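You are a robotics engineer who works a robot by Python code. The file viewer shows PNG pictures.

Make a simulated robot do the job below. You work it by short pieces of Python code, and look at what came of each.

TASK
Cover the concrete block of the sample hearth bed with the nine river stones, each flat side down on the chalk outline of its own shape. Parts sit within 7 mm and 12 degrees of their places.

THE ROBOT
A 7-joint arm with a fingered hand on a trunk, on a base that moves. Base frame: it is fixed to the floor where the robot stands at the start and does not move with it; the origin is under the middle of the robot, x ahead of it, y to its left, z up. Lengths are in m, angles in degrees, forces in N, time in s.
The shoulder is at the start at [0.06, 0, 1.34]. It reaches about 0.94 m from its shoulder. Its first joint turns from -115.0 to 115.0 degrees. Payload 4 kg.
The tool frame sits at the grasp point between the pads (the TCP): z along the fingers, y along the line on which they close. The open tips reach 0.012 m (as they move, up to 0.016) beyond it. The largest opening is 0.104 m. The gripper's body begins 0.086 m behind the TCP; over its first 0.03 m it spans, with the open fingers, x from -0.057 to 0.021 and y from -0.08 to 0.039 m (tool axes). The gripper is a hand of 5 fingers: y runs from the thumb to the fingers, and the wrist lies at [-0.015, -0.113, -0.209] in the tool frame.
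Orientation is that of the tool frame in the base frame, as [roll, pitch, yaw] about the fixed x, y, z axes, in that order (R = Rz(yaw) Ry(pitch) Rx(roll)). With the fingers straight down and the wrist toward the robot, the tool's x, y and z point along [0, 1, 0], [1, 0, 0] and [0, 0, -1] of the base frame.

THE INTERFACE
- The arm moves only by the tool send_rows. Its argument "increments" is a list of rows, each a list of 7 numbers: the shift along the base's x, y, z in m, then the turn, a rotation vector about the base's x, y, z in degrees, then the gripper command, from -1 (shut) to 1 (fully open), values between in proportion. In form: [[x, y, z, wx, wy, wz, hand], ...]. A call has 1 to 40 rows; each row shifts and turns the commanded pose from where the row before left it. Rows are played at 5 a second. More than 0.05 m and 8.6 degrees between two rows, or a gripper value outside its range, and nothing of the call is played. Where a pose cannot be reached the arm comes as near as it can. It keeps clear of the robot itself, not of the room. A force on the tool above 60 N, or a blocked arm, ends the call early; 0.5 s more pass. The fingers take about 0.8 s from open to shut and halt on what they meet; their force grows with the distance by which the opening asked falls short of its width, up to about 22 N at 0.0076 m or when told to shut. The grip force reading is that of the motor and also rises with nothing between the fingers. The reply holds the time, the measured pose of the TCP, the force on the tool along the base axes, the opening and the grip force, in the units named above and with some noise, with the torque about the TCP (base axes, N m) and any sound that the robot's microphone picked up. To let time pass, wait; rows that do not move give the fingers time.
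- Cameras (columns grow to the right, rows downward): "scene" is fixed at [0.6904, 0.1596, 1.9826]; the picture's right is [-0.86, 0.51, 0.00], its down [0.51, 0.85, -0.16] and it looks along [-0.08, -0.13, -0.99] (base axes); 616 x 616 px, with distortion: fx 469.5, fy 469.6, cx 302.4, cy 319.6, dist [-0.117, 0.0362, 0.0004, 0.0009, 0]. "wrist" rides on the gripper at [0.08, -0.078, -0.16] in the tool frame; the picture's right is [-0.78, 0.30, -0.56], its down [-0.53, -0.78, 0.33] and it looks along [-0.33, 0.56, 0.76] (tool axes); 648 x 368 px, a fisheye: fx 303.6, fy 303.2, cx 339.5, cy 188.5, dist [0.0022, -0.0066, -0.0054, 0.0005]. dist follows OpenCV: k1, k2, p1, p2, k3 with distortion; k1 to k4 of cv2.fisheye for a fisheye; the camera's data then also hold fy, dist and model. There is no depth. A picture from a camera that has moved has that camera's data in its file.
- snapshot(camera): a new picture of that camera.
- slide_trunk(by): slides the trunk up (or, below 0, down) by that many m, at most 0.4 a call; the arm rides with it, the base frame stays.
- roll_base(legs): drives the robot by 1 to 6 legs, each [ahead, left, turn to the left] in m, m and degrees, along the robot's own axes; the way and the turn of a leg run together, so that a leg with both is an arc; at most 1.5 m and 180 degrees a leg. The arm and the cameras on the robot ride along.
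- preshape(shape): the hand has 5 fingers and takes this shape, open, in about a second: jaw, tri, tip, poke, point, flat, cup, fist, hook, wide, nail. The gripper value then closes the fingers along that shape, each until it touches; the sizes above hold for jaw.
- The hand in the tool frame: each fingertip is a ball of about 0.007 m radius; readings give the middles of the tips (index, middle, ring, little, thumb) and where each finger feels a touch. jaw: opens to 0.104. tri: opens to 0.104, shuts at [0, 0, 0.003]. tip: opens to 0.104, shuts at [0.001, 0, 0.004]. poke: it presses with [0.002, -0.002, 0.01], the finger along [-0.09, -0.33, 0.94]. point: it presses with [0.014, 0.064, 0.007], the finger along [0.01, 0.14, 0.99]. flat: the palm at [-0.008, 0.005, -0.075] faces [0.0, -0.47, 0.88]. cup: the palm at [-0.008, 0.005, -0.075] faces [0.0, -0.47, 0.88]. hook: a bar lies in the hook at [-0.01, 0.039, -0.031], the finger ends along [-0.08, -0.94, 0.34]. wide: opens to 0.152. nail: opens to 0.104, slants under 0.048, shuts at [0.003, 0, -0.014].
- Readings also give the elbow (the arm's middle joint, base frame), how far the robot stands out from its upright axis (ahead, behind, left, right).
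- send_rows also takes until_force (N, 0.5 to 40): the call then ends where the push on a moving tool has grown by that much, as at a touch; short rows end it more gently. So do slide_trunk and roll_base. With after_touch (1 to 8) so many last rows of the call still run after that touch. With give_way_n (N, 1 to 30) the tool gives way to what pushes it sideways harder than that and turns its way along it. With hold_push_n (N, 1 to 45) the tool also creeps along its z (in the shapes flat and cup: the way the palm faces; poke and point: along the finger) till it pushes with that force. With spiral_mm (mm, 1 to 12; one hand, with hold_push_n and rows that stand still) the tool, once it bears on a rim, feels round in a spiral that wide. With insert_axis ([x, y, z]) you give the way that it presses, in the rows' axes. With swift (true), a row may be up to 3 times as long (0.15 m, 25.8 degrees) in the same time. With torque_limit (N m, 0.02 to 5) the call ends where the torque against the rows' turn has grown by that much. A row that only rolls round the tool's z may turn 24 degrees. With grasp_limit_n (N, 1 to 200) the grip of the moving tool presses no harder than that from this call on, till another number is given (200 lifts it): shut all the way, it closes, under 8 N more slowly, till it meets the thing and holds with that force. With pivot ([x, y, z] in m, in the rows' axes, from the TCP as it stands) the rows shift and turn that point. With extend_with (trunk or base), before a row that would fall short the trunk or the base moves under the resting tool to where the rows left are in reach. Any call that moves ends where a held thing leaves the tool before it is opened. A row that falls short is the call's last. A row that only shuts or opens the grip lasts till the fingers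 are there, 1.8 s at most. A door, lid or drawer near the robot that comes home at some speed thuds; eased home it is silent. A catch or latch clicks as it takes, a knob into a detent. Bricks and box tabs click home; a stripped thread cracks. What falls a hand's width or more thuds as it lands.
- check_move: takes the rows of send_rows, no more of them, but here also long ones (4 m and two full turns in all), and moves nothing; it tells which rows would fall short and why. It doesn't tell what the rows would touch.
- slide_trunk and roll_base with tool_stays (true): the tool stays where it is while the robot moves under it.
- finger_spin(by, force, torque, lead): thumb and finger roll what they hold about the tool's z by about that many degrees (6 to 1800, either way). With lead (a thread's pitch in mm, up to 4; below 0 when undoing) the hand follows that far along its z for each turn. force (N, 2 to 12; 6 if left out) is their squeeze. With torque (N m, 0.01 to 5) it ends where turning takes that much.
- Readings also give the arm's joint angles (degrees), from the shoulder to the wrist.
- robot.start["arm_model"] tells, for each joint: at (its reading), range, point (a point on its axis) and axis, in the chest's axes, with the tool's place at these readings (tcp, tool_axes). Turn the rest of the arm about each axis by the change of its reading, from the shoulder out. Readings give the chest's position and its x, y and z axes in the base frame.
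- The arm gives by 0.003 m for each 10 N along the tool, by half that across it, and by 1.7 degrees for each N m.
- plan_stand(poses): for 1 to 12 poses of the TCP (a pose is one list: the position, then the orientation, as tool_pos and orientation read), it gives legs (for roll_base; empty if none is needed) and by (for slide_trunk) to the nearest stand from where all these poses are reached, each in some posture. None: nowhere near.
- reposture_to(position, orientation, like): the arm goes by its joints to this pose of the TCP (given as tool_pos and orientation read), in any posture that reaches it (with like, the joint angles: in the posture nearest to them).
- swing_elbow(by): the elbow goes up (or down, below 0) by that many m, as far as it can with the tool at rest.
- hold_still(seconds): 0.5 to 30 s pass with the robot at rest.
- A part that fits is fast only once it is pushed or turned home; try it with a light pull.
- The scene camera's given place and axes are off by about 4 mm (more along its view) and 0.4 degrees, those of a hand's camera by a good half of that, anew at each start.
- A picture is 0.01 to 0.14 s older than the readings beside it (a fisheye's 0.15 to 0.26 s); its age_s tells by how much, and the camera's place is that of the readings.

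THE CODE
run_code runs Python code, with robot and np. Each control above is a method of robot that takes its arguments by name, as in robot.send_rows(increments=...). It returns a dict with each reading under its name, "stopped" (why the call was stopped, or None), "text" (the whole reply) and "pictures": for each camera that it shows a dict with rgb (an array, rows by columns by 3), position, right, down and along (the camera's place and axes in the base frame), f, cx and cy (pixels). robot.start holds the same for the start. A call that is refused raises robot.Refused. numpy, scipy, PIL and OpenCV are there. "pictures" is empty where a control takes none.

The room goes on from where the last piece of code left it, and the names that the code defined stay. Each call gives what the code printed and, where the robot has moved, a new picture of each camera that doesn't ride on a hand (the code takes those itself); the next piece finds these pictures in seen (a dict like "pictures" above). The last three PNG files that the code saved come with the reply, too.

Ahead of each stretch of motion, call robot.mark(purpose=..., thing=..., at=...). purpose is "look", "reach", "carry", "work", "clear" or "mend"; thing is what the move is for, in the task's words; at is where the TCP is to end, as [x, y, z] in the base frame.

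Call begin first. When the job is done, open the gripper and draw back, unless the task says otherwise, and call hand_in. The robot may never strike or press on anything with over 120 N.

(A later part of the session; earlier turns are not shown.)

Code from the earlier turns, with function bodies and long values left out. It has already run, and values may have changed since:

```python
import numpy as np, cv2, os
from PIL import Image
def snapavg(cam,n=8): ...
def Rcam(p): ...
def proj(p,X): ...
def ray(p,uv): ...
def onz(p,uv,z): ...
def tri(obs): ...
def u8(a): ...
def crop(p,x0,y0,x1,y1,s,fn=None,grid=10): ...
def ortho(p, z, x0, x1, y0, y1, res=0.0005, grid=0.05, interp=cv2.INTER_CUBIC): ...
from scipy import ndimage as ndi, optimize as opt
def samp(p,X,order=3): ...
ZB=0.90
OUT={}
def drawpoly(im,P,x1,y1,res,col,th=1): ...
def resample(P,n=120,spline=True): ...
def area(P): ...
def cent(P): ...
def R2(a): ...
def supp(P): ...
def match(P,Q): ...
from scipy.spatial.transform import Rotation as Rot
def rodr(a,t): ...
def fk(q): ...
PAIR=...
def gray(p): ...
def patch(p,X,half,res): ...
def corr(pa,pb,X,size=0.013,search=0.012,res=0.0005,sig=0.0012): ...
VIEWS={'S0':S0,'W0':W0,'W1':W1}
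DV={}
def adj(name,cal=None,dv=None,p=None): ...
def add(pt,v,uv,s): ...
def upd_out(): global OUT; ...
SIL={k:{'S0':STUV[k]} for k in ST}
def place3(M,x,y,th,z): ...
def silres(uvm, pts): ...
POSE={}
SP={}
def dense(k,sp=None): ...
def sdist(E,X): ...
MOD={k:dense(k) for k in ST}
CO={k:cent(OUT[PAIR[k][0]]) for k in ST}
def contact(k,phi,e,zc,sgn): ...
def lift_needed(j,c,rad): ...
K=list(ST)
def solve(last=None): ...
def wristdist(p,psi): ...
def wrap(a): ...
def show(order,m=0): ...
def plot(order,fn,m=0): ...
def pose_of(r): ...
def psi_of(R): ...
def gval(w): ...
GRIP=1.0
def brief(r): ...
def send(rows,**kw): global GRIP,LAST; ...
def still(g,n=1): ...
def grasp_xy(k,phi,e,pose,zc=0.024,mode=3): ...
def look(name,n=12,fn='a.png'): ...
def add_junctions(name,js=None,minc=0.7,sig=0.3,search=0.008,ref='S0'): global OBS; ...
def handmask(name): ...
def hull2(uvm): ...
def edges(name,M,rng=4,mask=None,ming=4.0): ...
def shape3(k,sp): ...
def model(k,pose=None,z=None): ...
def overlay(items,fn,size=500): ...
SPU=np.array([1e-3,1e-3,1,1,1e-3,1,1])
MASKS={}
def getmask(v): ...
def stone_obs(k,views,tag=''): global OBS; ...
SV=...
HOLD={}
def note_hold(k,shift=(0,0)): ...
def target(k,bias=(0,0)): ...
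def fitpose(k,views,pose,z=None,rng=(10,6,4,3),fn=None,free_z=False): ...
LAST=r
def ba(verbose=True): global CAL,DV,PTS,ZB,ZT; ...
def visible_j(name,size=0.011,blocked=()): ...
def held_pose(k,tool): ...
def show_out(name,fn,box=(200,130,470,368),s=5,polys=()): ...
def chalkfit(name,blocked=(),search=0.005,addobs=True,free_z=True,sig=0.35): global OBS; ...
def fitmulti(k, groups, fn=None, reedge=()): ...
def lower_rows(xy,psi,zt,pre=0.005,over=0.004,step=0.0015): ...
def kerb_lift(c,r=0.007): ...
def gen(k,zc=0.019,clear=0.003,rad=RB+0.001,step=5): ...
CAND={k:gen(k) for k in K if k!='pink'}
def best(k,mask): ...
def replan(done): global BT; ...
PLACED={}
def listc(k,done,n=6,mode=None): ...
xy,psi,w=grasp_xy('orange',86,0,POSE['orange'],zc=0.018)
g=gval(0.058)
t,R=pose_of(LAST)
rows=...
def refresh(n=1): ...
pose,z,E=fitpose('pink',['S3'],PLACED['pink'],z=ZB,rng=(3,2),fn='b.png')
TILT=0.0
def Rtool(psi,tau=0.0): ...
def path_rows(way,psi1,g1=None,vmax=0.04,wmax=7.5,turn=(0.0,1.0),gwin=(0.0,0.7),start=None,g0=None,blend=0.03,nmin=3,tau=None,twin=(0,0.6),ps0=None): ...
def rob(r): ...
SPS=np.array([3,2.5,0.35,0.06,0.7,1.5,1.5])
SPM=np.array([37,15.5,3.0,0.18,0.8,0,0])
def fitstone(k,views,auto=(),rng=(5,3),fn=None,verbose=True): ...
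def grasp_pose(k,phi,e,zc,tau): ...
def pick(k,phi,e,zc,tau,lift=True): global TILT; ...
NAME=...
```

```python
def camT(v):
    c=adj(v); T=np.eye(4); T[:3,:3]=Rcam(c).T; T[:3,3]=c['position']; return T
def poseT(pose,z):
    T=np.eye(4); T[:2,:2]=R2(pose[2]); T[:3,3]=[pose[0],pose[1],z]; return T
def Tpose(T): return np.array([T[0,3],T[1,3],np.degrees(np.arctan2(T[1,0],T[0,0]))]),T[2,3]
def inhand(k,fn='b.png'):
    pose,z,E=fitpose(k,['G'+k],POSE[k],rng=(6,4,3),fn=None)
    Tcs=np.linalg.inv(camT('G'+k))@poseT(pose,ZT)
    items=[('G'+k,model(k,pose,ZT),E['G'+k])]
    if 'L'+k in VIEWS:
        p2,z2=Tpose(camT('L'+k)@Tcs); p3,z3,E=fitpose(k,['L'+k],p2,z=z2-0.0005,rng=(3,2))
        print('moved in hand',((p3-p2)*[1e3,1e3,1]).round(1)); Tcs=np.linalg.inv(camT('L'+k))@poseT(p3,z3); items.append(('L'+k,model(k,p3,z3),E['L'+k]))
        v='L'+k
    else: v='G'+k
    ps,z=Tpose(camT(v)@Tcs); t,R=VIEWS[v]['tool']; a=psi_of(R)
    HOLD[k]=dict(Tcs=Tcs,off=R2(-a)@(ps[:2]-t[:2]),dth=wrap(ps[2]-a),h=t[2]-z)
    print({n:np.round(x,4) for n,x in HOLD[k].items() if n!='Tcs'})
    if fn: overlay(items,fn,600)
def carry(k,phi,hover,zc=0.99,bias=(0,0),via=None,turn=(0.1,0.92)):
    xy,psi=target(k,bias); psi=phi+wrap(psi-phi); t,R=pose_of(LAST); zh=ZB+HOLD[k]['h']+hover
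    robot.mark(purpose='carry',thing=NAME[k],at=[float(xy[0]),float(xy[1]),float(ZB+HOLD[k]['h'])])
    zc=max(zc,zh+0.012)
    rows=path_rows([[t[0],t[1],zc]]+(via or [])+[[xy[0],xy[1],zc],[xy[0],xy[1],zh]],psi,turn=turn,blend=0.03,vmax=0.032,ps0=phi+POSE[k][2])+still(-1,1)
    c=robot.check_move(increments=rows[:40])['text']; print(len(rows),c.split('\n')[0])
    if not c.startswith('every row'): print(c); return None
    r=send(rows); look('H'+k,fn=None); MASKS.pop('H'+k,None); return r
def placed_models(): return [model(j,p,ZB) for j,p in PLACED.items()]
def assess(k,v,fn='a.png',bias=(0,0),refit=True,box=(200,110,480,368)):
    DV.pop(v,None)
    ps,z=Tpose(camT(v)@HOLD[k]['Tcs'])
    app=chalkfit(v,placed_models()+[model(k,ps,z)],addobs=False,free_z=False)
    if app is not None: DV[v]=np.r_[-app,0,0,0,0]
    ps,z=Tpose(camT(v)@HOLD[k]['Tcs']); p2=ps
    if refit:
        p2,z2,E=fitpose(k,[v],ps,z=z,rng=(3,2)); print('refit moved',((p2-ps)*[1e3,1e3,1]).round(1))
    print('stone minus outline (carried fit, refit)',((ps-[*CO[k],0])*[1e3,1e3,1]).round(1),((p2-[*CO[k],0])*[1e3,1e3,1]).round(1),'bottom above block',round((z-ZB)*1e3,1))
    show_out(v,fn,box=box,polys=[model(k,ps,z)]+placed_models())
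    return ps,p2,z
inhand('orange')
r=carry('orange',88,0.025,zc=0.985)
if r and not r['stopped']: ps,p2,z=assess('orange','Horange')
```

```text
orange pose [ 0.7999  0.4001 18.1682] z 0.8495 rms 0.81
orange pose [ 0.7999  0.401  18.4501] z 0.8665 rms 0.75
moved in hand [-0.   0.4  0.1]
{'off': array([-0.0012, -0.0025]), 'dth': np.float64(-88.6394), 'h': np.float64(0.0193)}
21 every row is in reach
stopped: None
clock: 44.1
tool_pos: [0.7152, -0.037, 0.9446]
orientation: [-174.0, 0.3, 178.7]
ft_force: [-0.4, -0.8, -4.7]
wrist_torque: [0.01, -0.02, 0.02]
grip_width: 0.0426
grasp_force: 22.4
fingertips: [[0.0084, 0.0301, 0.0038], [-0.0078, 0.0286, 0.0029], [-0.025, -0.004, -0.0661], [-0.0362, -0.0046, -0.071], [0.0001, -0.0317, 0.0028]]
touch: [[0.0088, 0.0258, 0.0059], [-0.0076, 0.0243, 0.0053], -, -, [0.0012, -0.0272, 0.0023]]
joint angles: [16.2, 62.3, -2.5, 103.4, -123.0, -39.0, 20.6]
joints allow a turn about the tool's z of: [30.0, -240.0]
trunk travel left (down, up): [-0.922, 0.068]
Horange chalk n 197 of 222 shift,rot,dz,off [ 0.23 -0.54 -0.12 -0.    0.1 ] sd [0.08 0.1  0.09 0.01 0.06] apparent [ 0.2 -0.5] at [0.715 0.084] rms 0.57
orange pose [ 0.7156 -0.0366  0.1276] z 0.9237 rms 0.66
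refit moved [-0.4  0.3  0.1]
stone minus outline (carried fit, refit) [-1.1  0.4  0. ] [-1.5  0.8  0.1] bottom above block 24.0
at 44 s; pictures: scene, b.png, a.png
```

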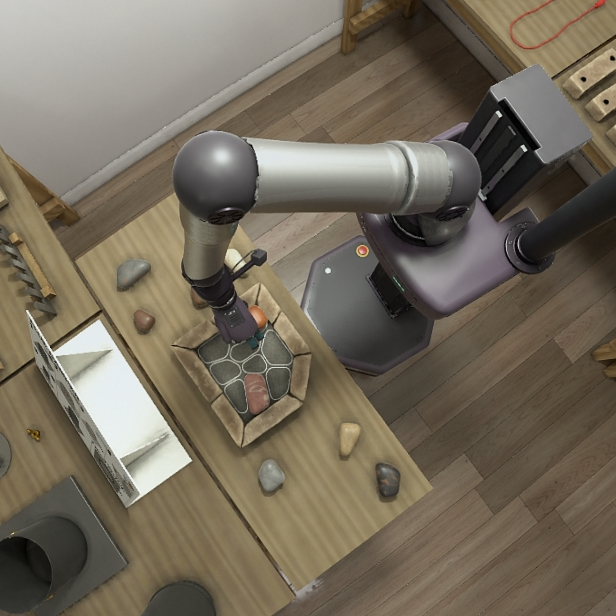

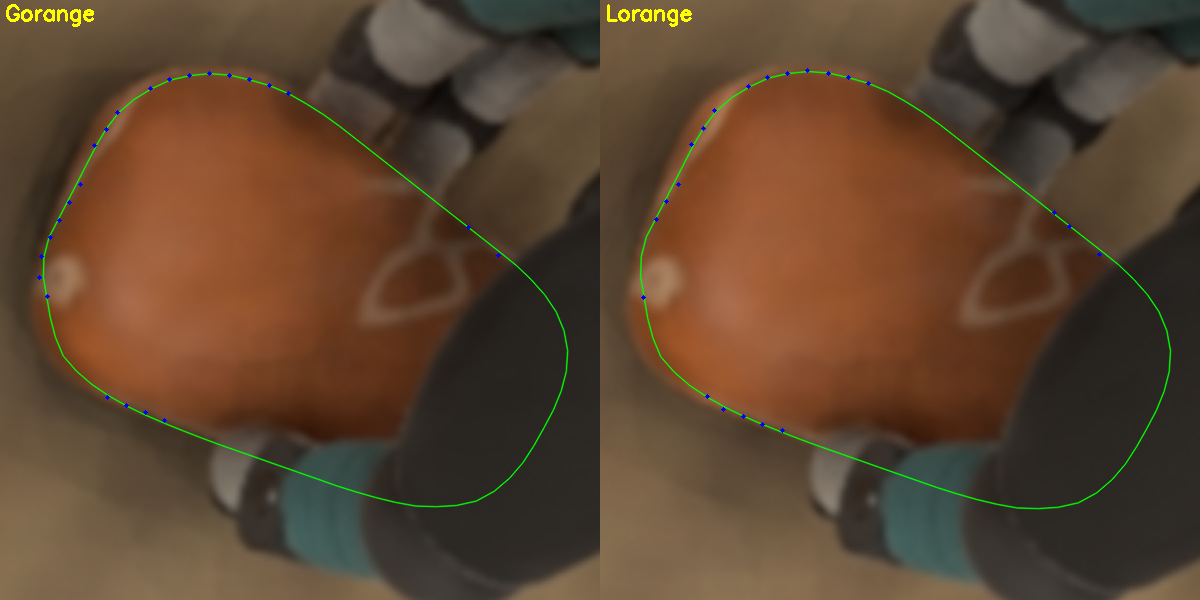

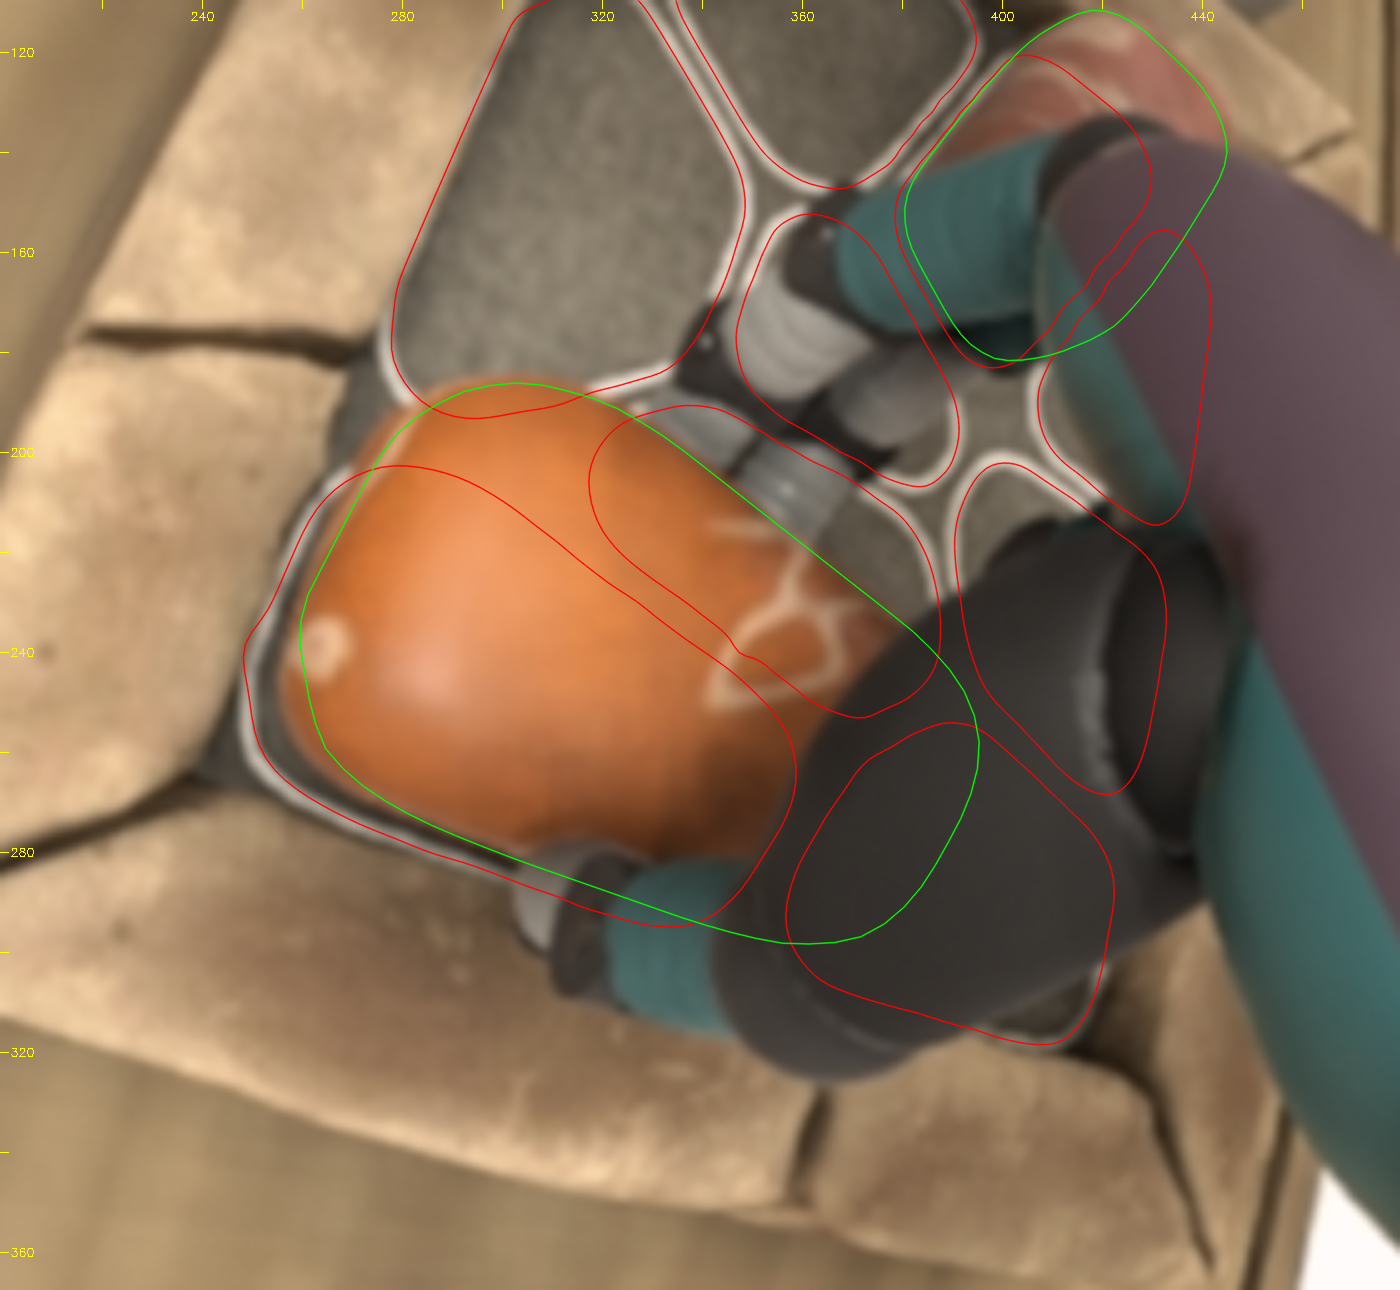

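```python
def fitmulti(k,groups,fn=None,reedge=(),rg=3):
    cams={v:adj(v) for g in groups for v in g[2]}
    for it in range(2 if reedge else 1):
        for g in groups:
            for v in g[2]:
                if v in reedge: g[2][v]=edges(v,model(k,g[0],g[1]),rg,getmask(v))
        x0=np.r_[SP[k]/SPU,np.concatenate([g[0]*[1e3,1e3,1] for g in groups])]
        def f(x):
            M0=shape3(k,x[:7]*SPU); r=[(x[:7]-SPM)/SPS]
            for i,g in enumerate(groups):
                M=place3(M0,*(x[7+3*i:10+3*i]*[1e-3,1e-3,1]),g[1])
                for v,s in g[2].items(): r.append(rob(silres(proj(cams[v],M),s)/0.4)*min(1,np.sqrt(18/len(s))))
            return np.concatenate(r)
        s=opt.least_squares(lambda dx:f(x0+dx-100),np.full(len(x0),100.),diff_step=2e-4); x=x0+s.x-100
        SP[k]=x[:7]*SPU
        for i,g in enumerate(groups): g[0]=x[7+3*i:10+3*i]*[1e-3,1e-3,1]
    print(k,x.round(2),'rms',np.sqrt(np.mean(s.fun**2)).round(2))
    if fn: overlay([(v,model(k,g[0],g[1]),s) for g in groups for v,s in g[2].items()],fn,500)
def tr(pts,box=(200,110),s=5): return np.array(pts,float)/s-0.5+np.array(box)
e=tr([(500,373),(450,380),(410,402),(370,440),(340,490),(310,555),(290,620),(281,680),(285,715),(310,760),(360,797),(420,822),(480,843),(560,383),(600,400),(640,425),(860,592),(895,620)])
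G=[[POSE['orange'].copy(),ZT,{'S0':SIL['orange']['S0'],'W4':SIL['orange']['W4']}],[ps.copy(),z,{'Horange':e}]]
fitmulti('orange',G,'a.png'); print((G[1][0]-[*CO['orange'],0])*[1e3,1e3,1])
del SV['orange']
```

```text
orange [ 33.33  14.86   2.88   0.16   1.18   0.22   0.95 797.72 400.82  19.08 713.11 -37.63   0.87] rms 0.58
[-3.98683707 -0.26562578  0.86962578]
at 44 s; pictures: a.png
```

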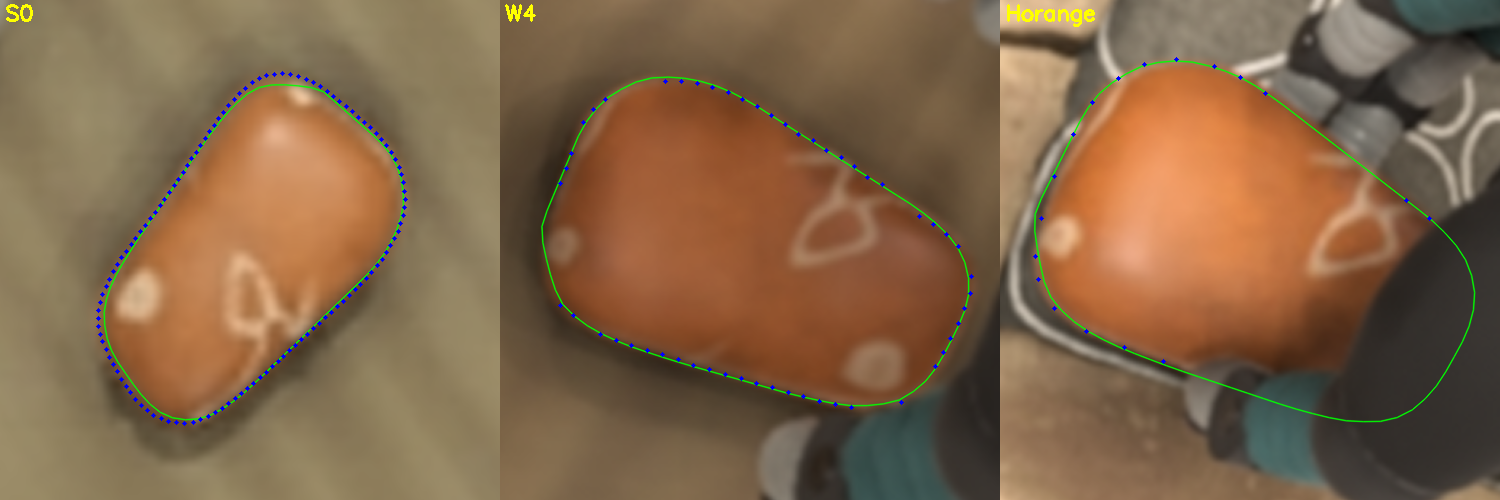

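```python
def lower(k,d,dth,drop,pre=0.005,over=0.003,step=0.0015,f=2.5):
    # d: correction in mm (base), dth: degrees, drop: way down to the expected touch
    t,R=pose_of(LAST); xy=t[:2]+np.array(d)*1e-3; psi=psi_of(R)+dth; zt=t[2]-drop
    robot.mark(purpose='carry',thing=NAME[k],at=[float(xy[0]),float(xy[1]),float(zt)])
    rows=path_rows([[xy[0],xy[1],t[2]-0.003],[xy[0],xy[1],zt+pre]],psi,vmax=0.005,turn=(0,0.3),blend=0.003)
    # keep the tilt as commanded: only the yaw is turned
    for r_ in rows: r_[3]=r_[4]=0.
    rows+=[[0,0,-step,0,0,0,GRIP]]*int(np.ceil((pre+over)/step))
    r=send(rows,until_force=f); print('expected touch z',round(zt,4))
    look('P'+k,fn=None); MASKS.pop('P'+k,None); return r
HOLD['orange']['Tcs']=np.linalg.inv(camT('Horange'))@poseT(G[1][0]+[0.0007,0,0],z)
r=lower('orange',(3.0,-0.3),-0.6,z-ZB)
ps,p2,z=assess('orange','Porange',refit=False)
```

```text
stopped: stopped in row 9: the force on the tool changed by as much as was asked; the commanded pose now lies on the row's line, as far along as the tool got
clock: 46.4
tool_pos: [0.7176, -0.0358, 0.9257]
orientation: [-173.8, 0.1, 178.3]
ft_force: [-0.7, 0.2, -3.1]
wrist_torque: [0.0, -0.02, -0.02]
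grip_width: 0.0424
grasp_force: 22.3
fingertips: [[0.0093, 0.0306, 0.0042], [-0.0078, 0.0286, 0.0029], [-0.025, -0.004, -0.0661], [-0.0362, -0.0046, -0.071], [0.0002, -0.0303, 0.003]]
touch: [[0.0089, 0.0271, 0.0044], [-0.0074, 0.0249, 0.005], -, -, [-0.0003, -0.0269, 0.0025]]
joint angles: [16.2, 65.6, -2.1, 101.2, -121.7, -38.0, 19.7]
joints allow a turn about the tool's z of: [30.0, -250.0]
trunk travel left (down, up): [-0.922, 0.068]
stopped in row 9: the force on the tool changed by as much as was asked; the commanded pose now lies on the row's line, as far along as the tool got
expected touch z 0.9206
Porange chalk n 212 of 230 shift,rot,dz,off [-0.65 -0.31 -0.18 -0.    0.15] sd [0.08 0.09 0.09 0.01 0.06] apparent [-0.7 -0.3] at [0.726 0.08 ] rms 0.45
stone minus outline (carried fit, refit) [0.2 0.4 0.5] [0.2 0.4 0.5] bottom above block 3.6
at 46 s; pictures: scene, a.png
```

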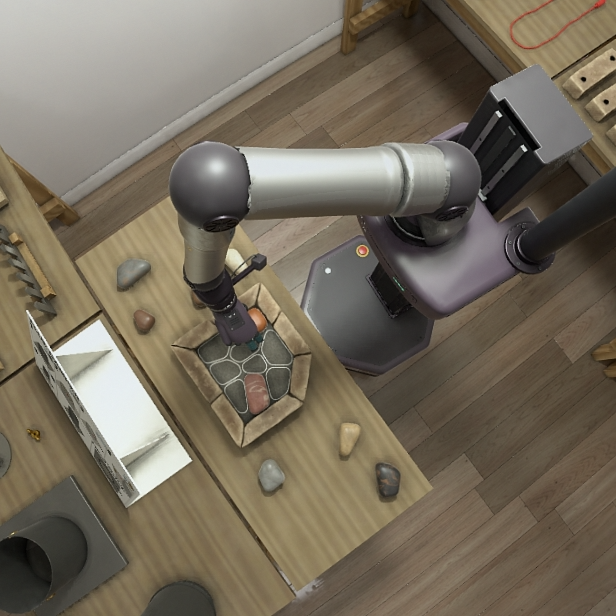

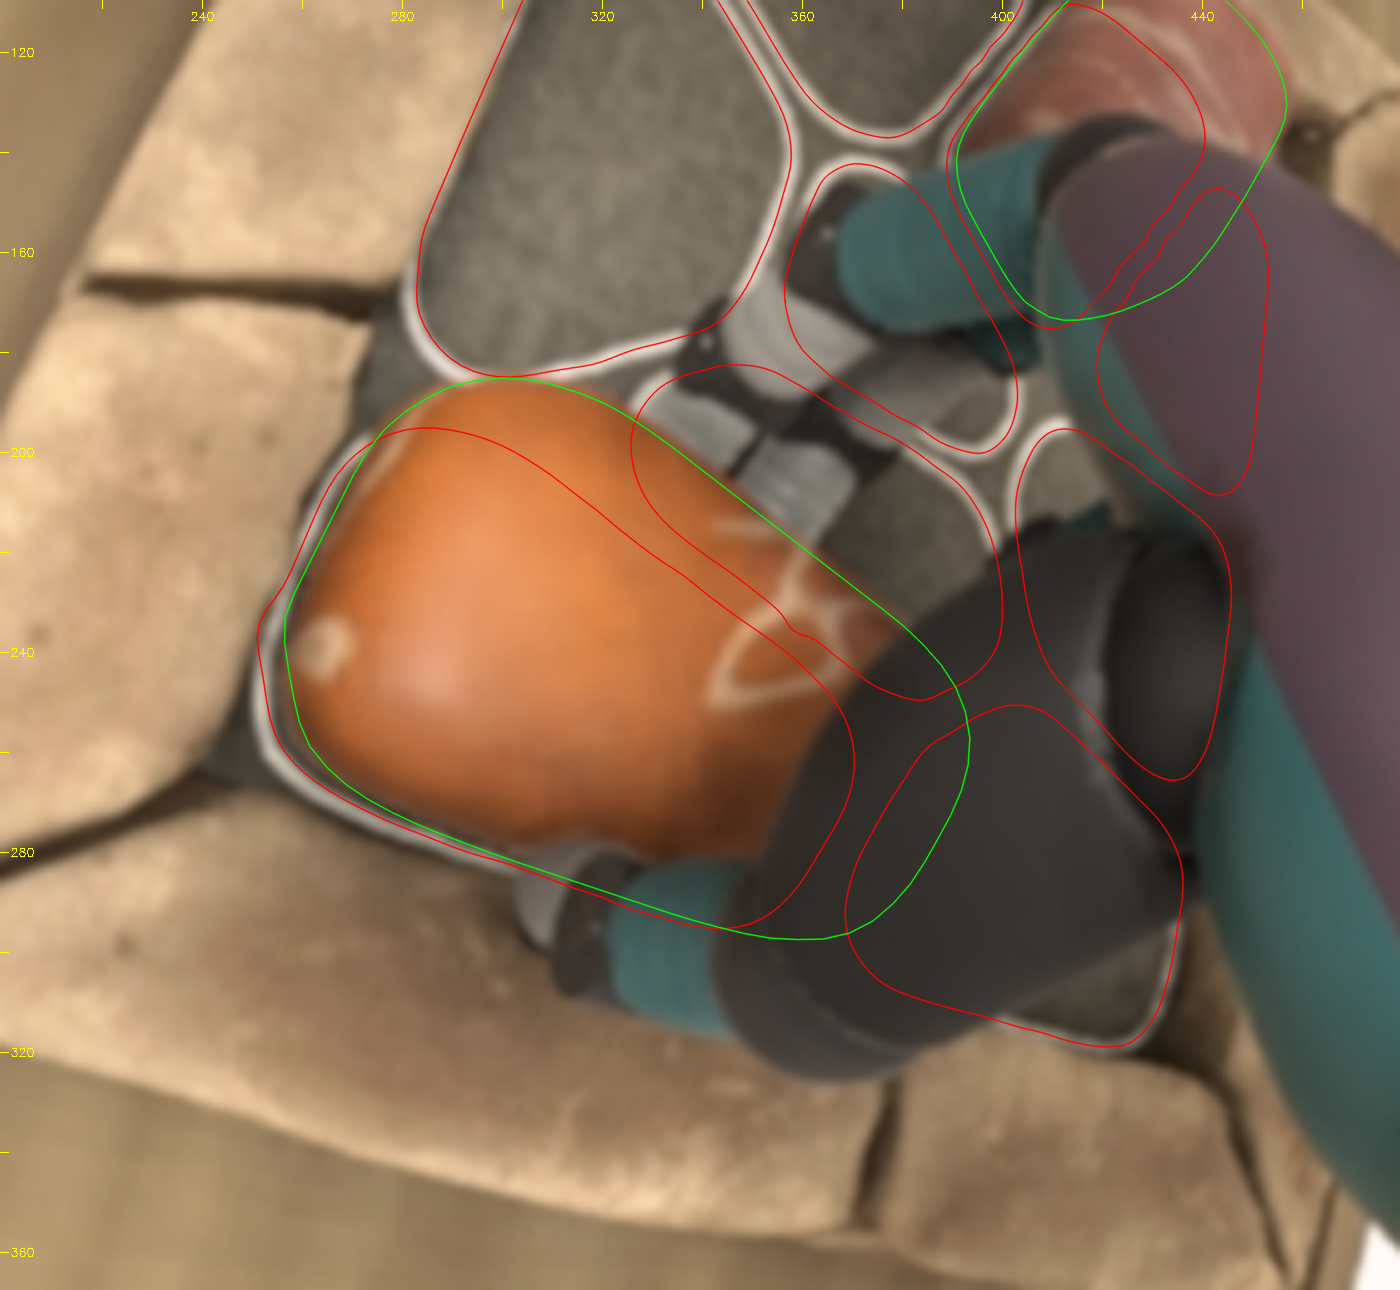

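```python
listc('cream',['pink','orange'],8)
robot.mark(purpose='carry',thing=NAME['orange'],at=[0.7176,-0.0365,0.922])
g=gval(0.063)
r=send([[0,-0.0002,-0.001,0,0,0,-1.]]*4+[[0,0,0,0,0,0,g]],until_force=3.5,after_touch=1)
PLACED['orange']=np.array([*CO['orange'],0.])
```

```text
cream mode 3.0 pick -79 place 0.0 e -2 w 76 ang [  2.  26. -21.] lift 0.0 cost 1.13 wd 0.391
   cream mode 3.0 pick -79 place 0.0 e 0 w 77 ang [  7.  21. -24.] lift 0.0 cost 1.34 wd 0.391
   cream mode 3.0 pick -74 place 5.0 e -2 w 77 ang [ -7.  22. -22.] lift 0.0 cost 1.34 wd 0.385
   cream mode 3.0 pick -74 place 5.0 e 0 w 78 ang [  3.  12. -26.] lift 0.0 cost 1.5 wd 0.385
   cream mode 2.0 pick -79 place 0.0 e -2 w 78 ang [2. 3. 3.] lift 0.0 cost 2.14 wd 0.391
   cream mode 3.0 pick -84 place -5.0 e -2 w 77 ang [  7.  29. -18.] lift 0.0 cost 2.16 wd 0.397
   cream mode 3.0 pick -84 place -5.0 e 0 w 76 ang [ 11.  25. -22.] lift 0.0 cost 2.2 wd 0.397
   cream mode 2.0 pick -79 place 0.0 e 0 w 78 ang [ 7. -7. -7.] lift 0.0 cost 2.35 wd 0.391
stopped: None
clock: 49.1
tool_pos: [0.7174, -0.0367, 0.9247]
orientation: [-174.0, 0.2, 178.3]
ft_force: [1.0, -0.1, 0.0]
mean force: [-0.15, 0.12, -0.7]
wrist_torque: [-0.01, -0.01, 0.01]
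grip_width: 0.0631
grasp_force: 0.1
fingertips: [[0.0091, 0.0392, 0.0044], [-0.0081, 0.0388, 0.0042], [-0.0249, -0.0067, -0.0562], [-0.0376, -0.008, -0.0621], [-0.0002, -0.04, 0.0031]]
joint angles: [16.3, 65.7, -2.3, 101.0, -121.7, -38.2, 19.6]
joints allow a turn about the tool's z of: [30.0, -250.0]
a touch in row 4; it went on from row 5
trunk travel left (down, up): [-0.922, 0.068]
at 49 s; pictures: scene
```

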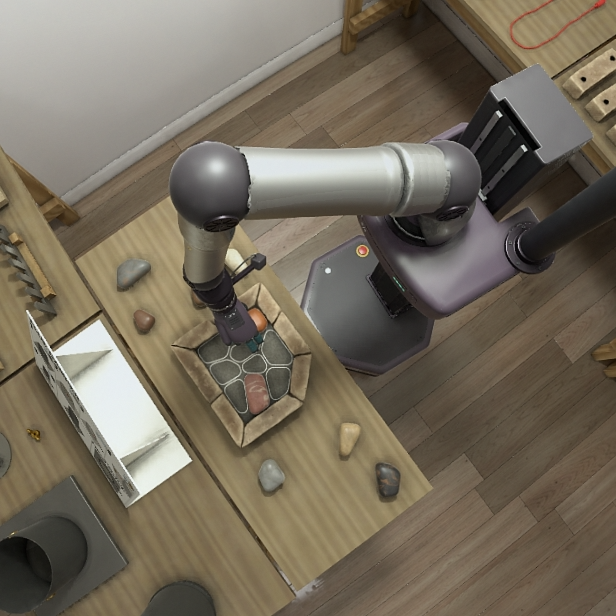

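```python
def goto_stone(k,prev,phi,e,zc,tau,name,hover=0.93,zc_path=0.985,ps0=None,margin=0.024):
    global TILT
    p,psi,w=grasp_pose(k,phi,e,zc,tau); t,R=pose_of(LAST); TILT=tau; g=gval(w+margin)
    robot.mark(purpose='clear',thing=NAME[prev],at=[float(t[0]),float(t[1]),zc_path])
    rows=path_rows([[t[0],t[1],zc_path],[p[0],p[1],zc_path],[p[0],p[1],hover]],psi,g,turn=(0.14,0.93),gwin=(0.18,0.7),blend=0.024,twin=(0.2,0.8),ps0=ps0)+still(g,1)
    c=robot.check_move(increments=rows[:40])['text']; print(len(rows),'psi',round(psi,1),c.split('\n')[0])
    if not c.startswith('every row'): print(c); return None
    robot.mark(purpose='reach',thing=NAME[k],at=[float(v) for v in p])
    r=send(rows); look(name); return r
r=goto_stone('cream','orange',1,-0.0015,0.016,0,'W5')
VIEWS['S3']=snapavg('scene',6)
def scene_check(v='S3',fn='b.png'):
    im=ortho(adj(v),ZB+0.016,0.62,0.92,-0.12,0.20,0.00035)
    for k in K: drawpoly(im,OUT[PAIR[k][0]],0.92,0.20,0.00035,(255,0,0) if k not in PLACED else (0,255,0))
    Image.fromarray(im).save(fn)
scene_check()
```

```text
27 psi -78.5 every row is in reach
stopped: None
clock: 54.9
tool_pos: [0.6628, -0.1943, 0.9286]
orientation: [-179.8, -0.1, 11.5]
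ft_force: [-0.4, 0.7, 0.1]
wrist_torque: [-0.04, 0.02, -0.01]
grip_width: 0.0973
grasp_force: 0.0
fingertips: [[0.0093, 0.0568, 0.0033], [-0.009, 0.0568, 0.0039], [-0.0251, -0.0067, -0.0552], [-0.0376, -0.008, -0.0621], [-0.0001, -0.0582, 0.002]]
joint angles: [9.1, 65.9, -7.8, 119.5, 53.8, -33.3, 14.5]
joints allow a turn about the tool's z of: [290.0, -360.0]
trunk travel left (down, up): [-0.922, 0.068]
at 55 s; pictures: scene, a.png, b.png
```

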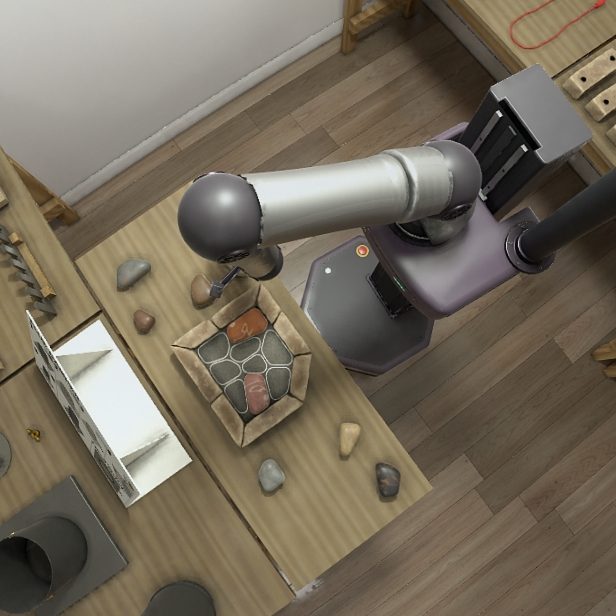

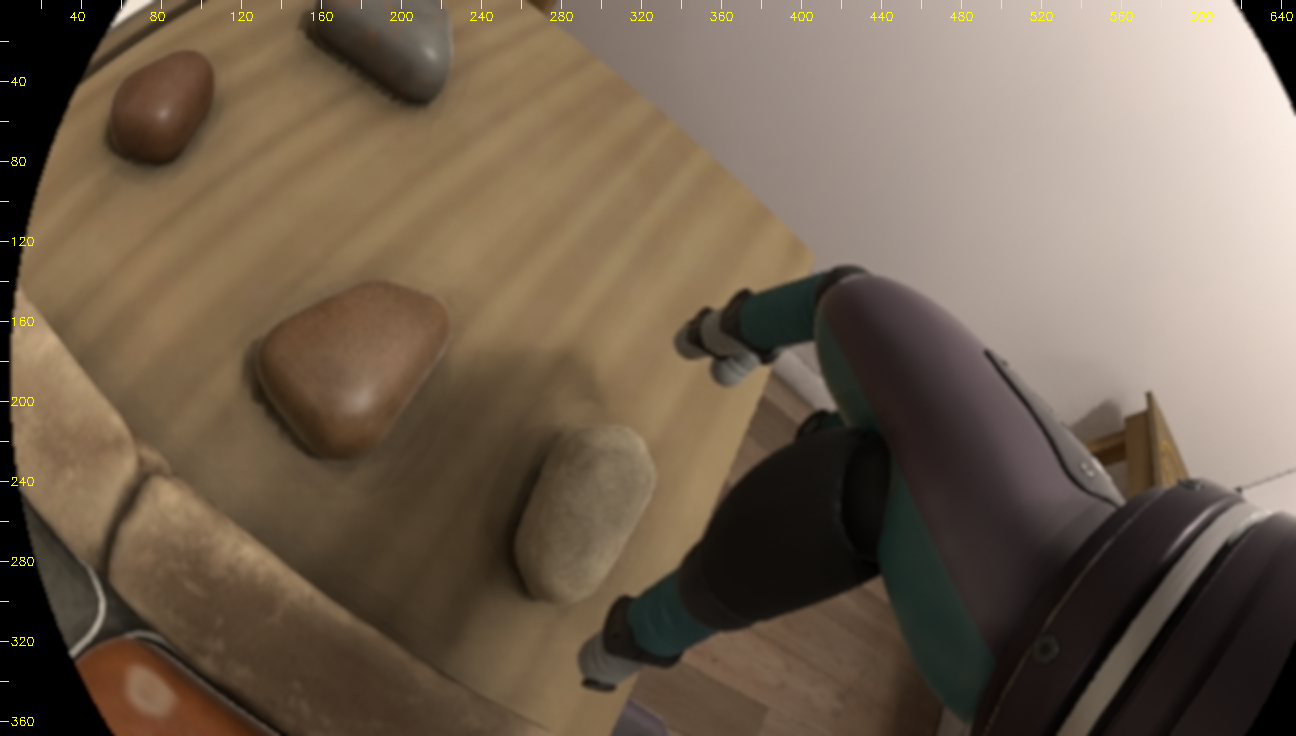

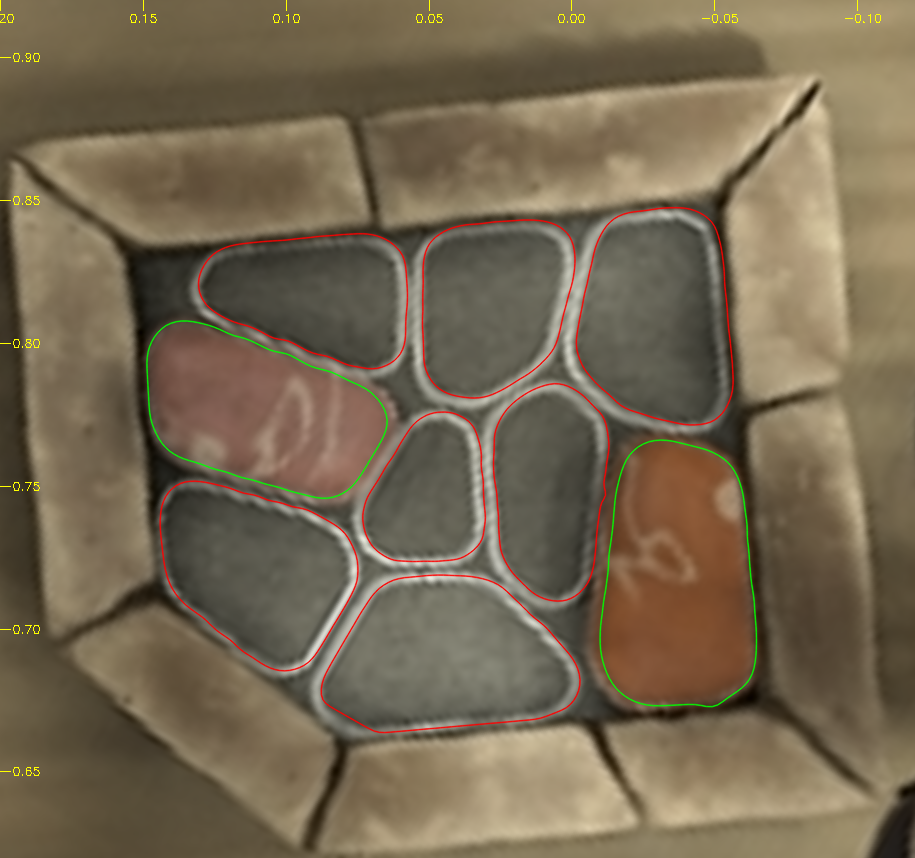

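```python
add('Tn','W5',(406.5,129.5),1.0)
for k in ['cream','brown','small']:
    SV[k]=SV[k]+['W5']; fitstone(k,SV[k],auto=['W5'],rng=(5,3))
refresh(1)
overlay([('W5',model(k),SIL[k]['W5']) for k in ['cream','brown','small']],'a.png',500)
def tool_true(v):
    p=VIEWS[v]; t,R=p['tool']; d=DV.get(v,np.zeros(6)); Q=Rot.from_rotvec(d[3:]).as_matrix()
    return p['position']+d[:3]+Q@(t-p['position']),Q@R
print(tool_true('W5')[0],VIEWS['W5']['tool'][0])
def devs(k,phi,e,zc,mode=3):
    dev=lambda c: round(float(np.degrees(np.arctan2(c[1][0]*c[2][1]-c[1][1]*c[2][0],c[1][:2]@c[2][:2]))))
    return [dev(contact(k,phi,e,zc,-1))]+[dev(contact(k,phi,e+o,zc,1)) for o in ((-0.009,0.009) if mode==3 else (0,))]
for phi in (-2,1,4):
    print(phi,[(e,devs('cream',phi,e*1e-3,0.016)) for e in (-3,-1.5,0,1.5)])
```

```text
cream [ 665.27 -196.53  -80.1    36.2    12.03    3.08    0.34    1.54   -0.47   -3.7 ] rms 0.61
brown [ 769.77 -175.57 -155.78   40.02   12.65    3.35    0.13    0.44    0.55   -1.56] rms 0.48
small [ 928.78 -187.4   -64.33   37.47   14.85    2.65    0.11   -0.15   -0.64    1.01] rms 0.44
scene [ 1.3 -0.9 -0.8] [ 0.08 -0.22 -0.03] wrist [-0.3  0.7  2.1] [0.19 0.1  0.  ] sd [0.8 0.7 1.1]
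ZB 0.8996 1.4 ZT 0.8493 1.5 J0 [0.7828 0.0542 0.8996] [0.5 0.5 1.4]
{'W0': 0.53, 'W1': 0.35, 'H2': 0.14, 'W4': 0.28, 'P1': 0.21, 'W3': 0.11, 'W5': 0.69, 'W2': 0.19, 'S0': 0.3}
cream [ 665.09 -196.79  -80.03   36.42   12.51    3.19    0.35    1.47   -0.43   -4.26] rms 0.56
brown [ 769.54 -175.74 -155.8    40.09   13.22    3.4     0.15    0.44    0.48   -1.4 ] rms 0.49
grey [ 900.02 -310.33  -85.55   37.29   15.07    3.14    0.19    1.45   -1.42    1.58] rms 0.33
small [ 928.68 -187.39  -64.66   37.94   14.84    2.69    0.12   -0.15   -0.41    0.88] rms 0.41
lgrey [846.2  286.99  93.03  43.07  16.9    3.29   0.25   1.32  -3.1   -0.88] rms 0.41
black [619.32 435.15  63.63  39.13  13.22   3.16   0.1    0.63   2.08   0.91] rms 0.38
tan [645.87 305.64 -37.75  36.14  15.19   2.95  -0.05   0.12   1.25  -1.16] rms 0.58
[ 0.66263838 -0.194641    0.92925218] [ 0.6628 -0.1943  0.9286]
-2 [(-3, [1, 30, -17]), (-1.5, [5, 26, -21]), (0, [9, 22, -23]), (1.5, [12, 20, -26])]
1 [(-3, [0, 27, -19]), (-1.5, [3, 24, -22]), (0, [5, 21, -24]), (1.5, [9, 15, -27])]
4 [(-3, [-9, 25, -20]), (-1.5, [-1, 22, -22]), (0, [4, 14, -25]), (1.5, [6, 10, -28])]
at 55 s; pictures: a.png
```

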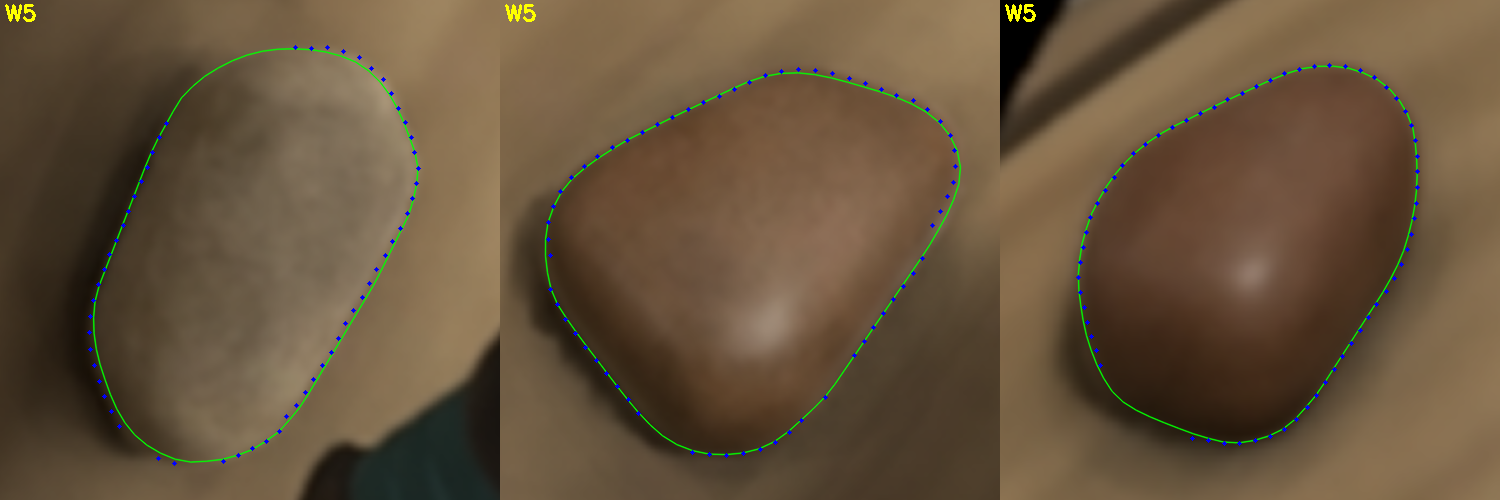

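```python
def pick(k,phi,e,zc,tau,v,lift=True):
    global TILT
    TILT=tau; p,psi,w=grasp_pose(k,phi,e,zc,tau); t,R=tool_true(v); print('grasp',p.round(4),round(psi,1),round(w,4))
    robot.mark(purpose='reach',thing=NAME[k],at=[float(x) for x in p])
    rows=path_rows([[p[0],p[1],t[2]-0.018],p],psi,vmax=0.016,turn=(0,0.5),twin=(0,0.5),blend=0.008,ps0=psi,start=(t,R))
    r=send(rows+still(GRIP,1)+still(-1,1))
    if r['stopped'] or r['grip_width']<w-0.02: return r
    look('G'+k,fn=None); MASKS.pop('G'+k,None)
    if lift:
        robot.mark(purpose='carry',thing=NAME[k],at=[*map(float,CO[k]),float(ZB+zc+0.0035)])
        r=send([[0,0,d,0,0,0,-1.] for d in (0.002,0.004,0.005,0.004)]+still(-1,2))
        look('L'+k,fn=None); MASKS.pop('L'+k,None)
        Image.fromarray(np.hstack([crop(VIEWS[u+k],240,150,400,330,5) for u in 'GL'])).save('a.png')
    return r
r=pick('cream',2,-0.0015,0.0145,0,'W5')
del SV['cream']
if not r['stopped']: inhand('cream')
```

```text
grasp [ 0.6632 -0.1949  0.8673] -78.0 0.0771
stopped: None
clock: 58.6
tool_pos: [0.6631, -0.1932, 0.8683]
orientation: [179.9, 0.1, 11.4]
ft_force: [0.8, 0.1, 0.0]
mean force: [-0.06, -0.43, -0.01]
wrist_torque: [0.01, 0.01, 0.01]
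grip_width: 0.0794
grasp_force: 22.1
fingertips: [[0.0094, 0.0398, 0.0035], [-0.0083, 0.0414, 0.0041], [-0.0248, -0.0073, -0.0635], [-0.0358, -0.0085, -0.0687], [0.0003, -0.047, 0.0055]]
touch: [[0.0066, 0.0352, 0.0054], [-0.008, 0.0367, 0.0038], -, -, [-0.0002, -0.0407, 0.0052]]
joint angles: [9.7, 77.0, -6.2, 111.9, 52.5, -36.3, 17.6]
joints allow a turn about the tool's z of: [290.0, -360.0]
trunk travel left (down, up): [-0.922, 0.068]
stopped: None
clock: 59.9
tool_pos: [0.6645, -0.1957, 0.8819]
orientation: [179.8, 0.1, 11.4]
ft_force: [-0.8, -0.4, -2.8]
mean force: [0.28, 0.34, -1.9]
wrist_torque: [-0.01, 0.01, 0.0]
grip_width: 0.0791
grasp_force: 22.0
fingertips: [[0.0094, 0.0398, 0.0035], [-0.0083, 0.0414, 0.0041], [-0.0254, -0.0053, -0.065], [-0.0368, -0.0065, -0.071], [0.0003, -0.047, 0.0055]]
touch: [[0.0074, 0.0347, 0.005], [-0.0082, 0.0366, 0.004], -, -, [-0.0002, -0.0419, 0.0054]]
joint angles: [9.6, 74.5, -6.7, 113.7, 52.7, -35.7, 17.0]
joints allow a turn about the tool's z of: [290.0, -360.0]
trunk travel left (down, up): [-0.922, 0.068]
cream pose [  0.666   -0.2014 -83.3989] z 0.8493 rms 1.13
cream pose [  0.6672  -0.2017 -82.3651] z 0.8625 rms 0.78
moved in hand [ 0.  -0.5  0.9]
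{'off': array([0.0064, 0.0014]), 'dth': np.float64(-3.7654), 'h': np.float64(0.0194)}
at 60 s; pictures: scene, a.png, b.png
```

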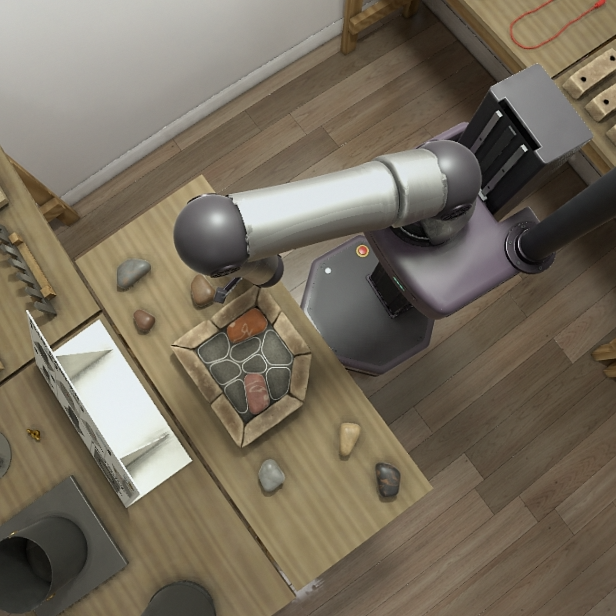

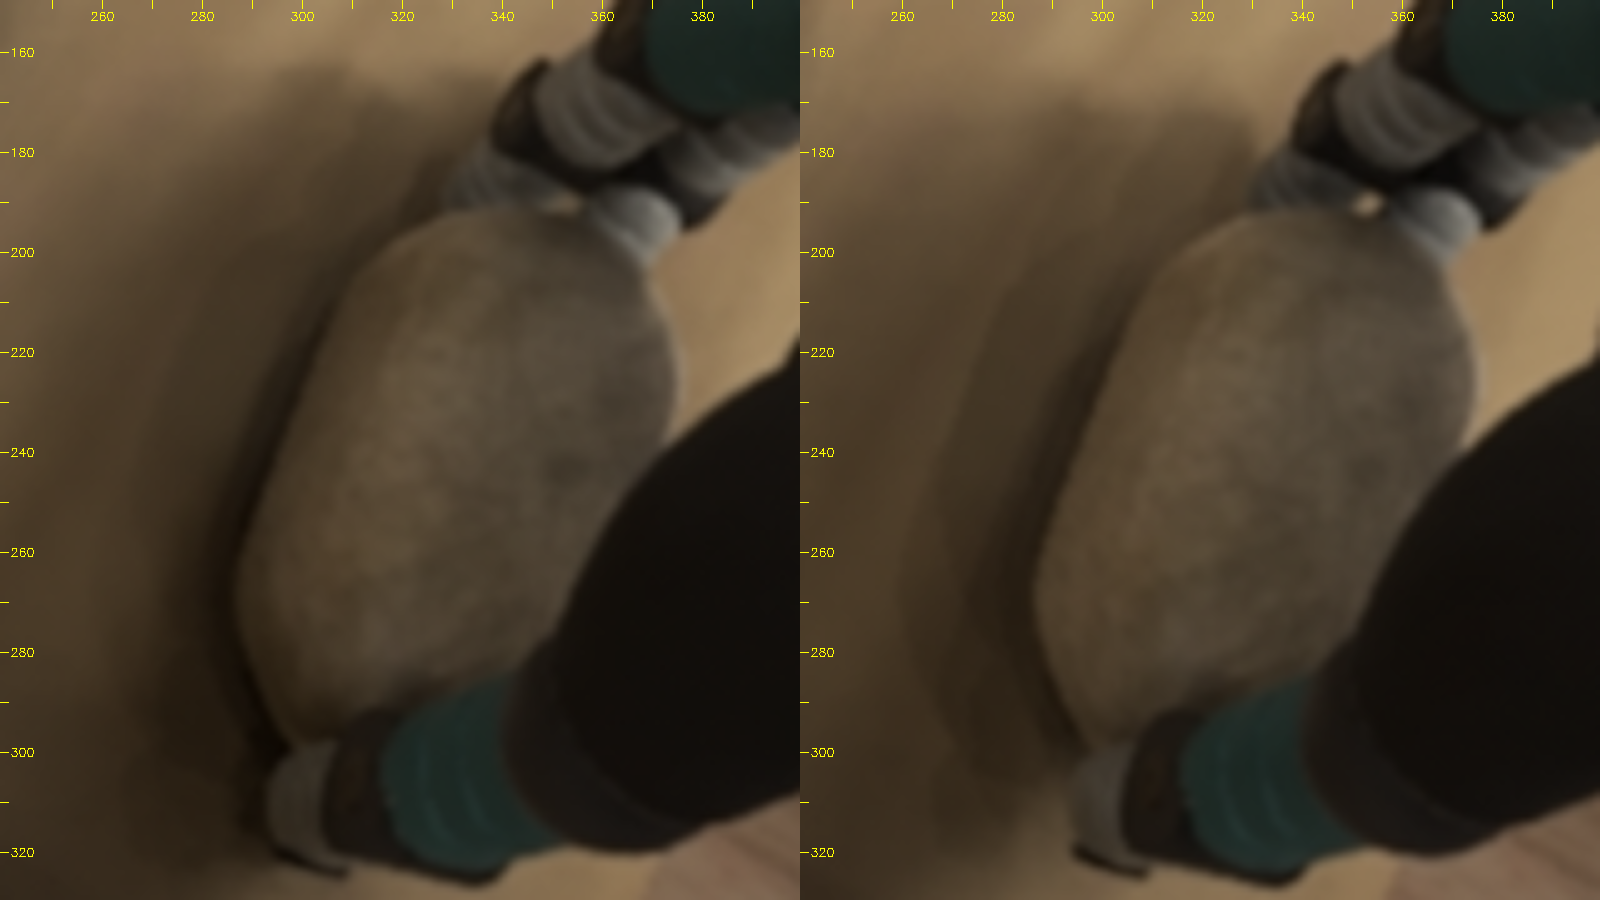

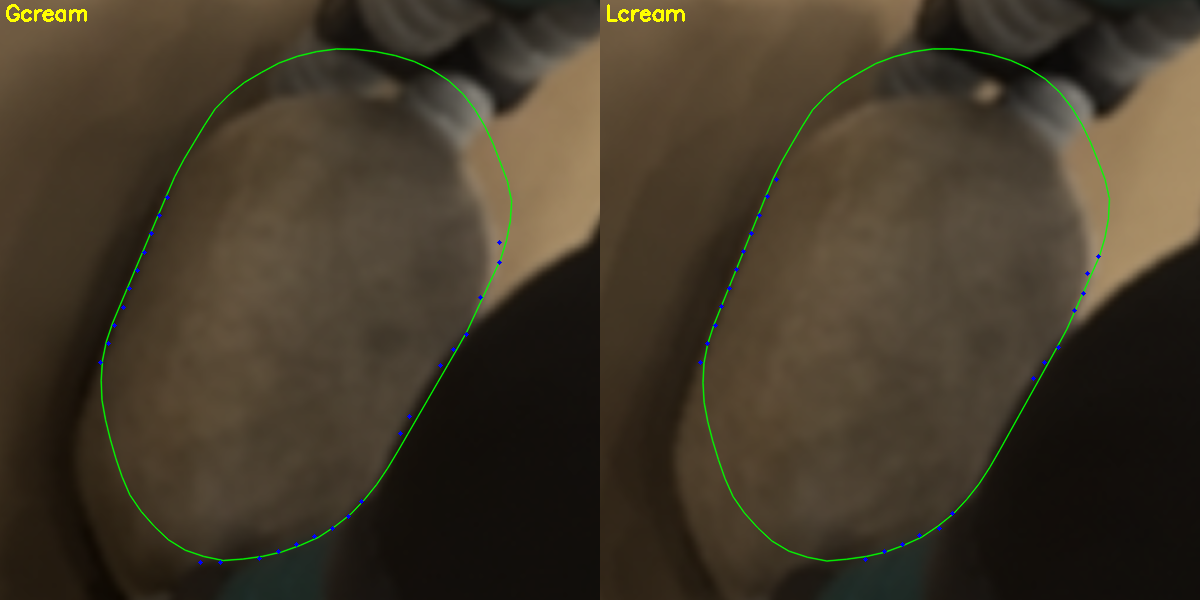

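```python
def touches(r):
    import re
    l=[x for x in r['text'].split('\n') if x.startswith('touch')][0]
    return np.array([[float(v) for v in m.split(',')] for m in re.findall(r'\[([-\d.e, ]+)\]',l)])
def inhand_pts(k,v,pts,z,pose0,tch=None,fn='b.png'):
    c=adj(v); M0=shape3(k,SP[k]); E=dense(k)[1]; t,R=tool_true(v); pose0=np.array(pose0,float)
    TW=None if tch is None else t+tch@R.T
    def P(x): return pose0+(x[:3]-100)*[1e-3,1e-3,1], z+(x[3]-100)*1e-3
    def f(x):
        p,zz=P(x); r=[rob((silres(proj(c,place3(M0,*p,zz)),pts)-(x[4]-100))/0.5)*min(1,np.sqrt(18/len(pts))),[(x[3]-100)/0.7,(x[4]-100)/0.7]]
        if TW is not None: r.append((sdist(E,np.c_[(TW[:,:2]-p[:2])@R2(p[2]),TW[:,2]-zz])*1e3+1.0)/1.2)
        return np.concatenate(r)
    s=opt.least_squares(f,np.full(5,100.),diff_step=2e-4); p,zz=P(s.x); sd=np.sqrt(np.diag(np.linalg.inv(s.jac.T@s.jac)))
    a=psi_of(R); HOLD[k]=dict(Tcs=np.linalg.inv(camT(v))@poseT(p,zz),off=R2(-a)@(p[:2]-t[:2]),dth=wrap(p[2]-a),h=t[2]-zz)
    print(k,p.round(4),round(zz,4),'sd',sd.round(1),'grow',(s.x[4]-100).round(1),'rms',np.sqrt(np.mean(s.fun**2)).round(2),'touch res',s.fun[-3:].round(1),{n:np.round(x,4) for n,x in HOLD[k].items() if n!='Tcs'})
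    if fn: overlay([(v,model(k,p,zz),pts)],fn,700)
    return p,zz
def zL(k): return ZT+0.0150-0.0008
e=tr(np.array([(1250,212),(1200,238),(1155,280),(1130,330),(1090,420),(1055,505),(1038,565),(1035,610),(1047,665),(1075,725),(1090,748),(1310,207),(1380,215),(1420,245),(1450,290),(1470,345),(1476,390),(1467,440)])-[800,0],(240,150))
p,zz=inhand_pts('cream','Lcream',e,VIEWS['Lcream']['tool'][0][2]-0.0188,POSE['cream'],touches(LAST))
```

```text
cream [  0.6659  -0.1928 -82.4842] 0.8627 sd [0.3 0.4 0.9 0.6 0.3] grow 0.0 rms 1.5 touch res [ 2.   3.2 -0.3] {'off': array([-0.0026,  0.0019]), 'dth': np.float64(-3.8845), 'h': np.float64(0.0192)}
at 60 s; pictures: b.png
```

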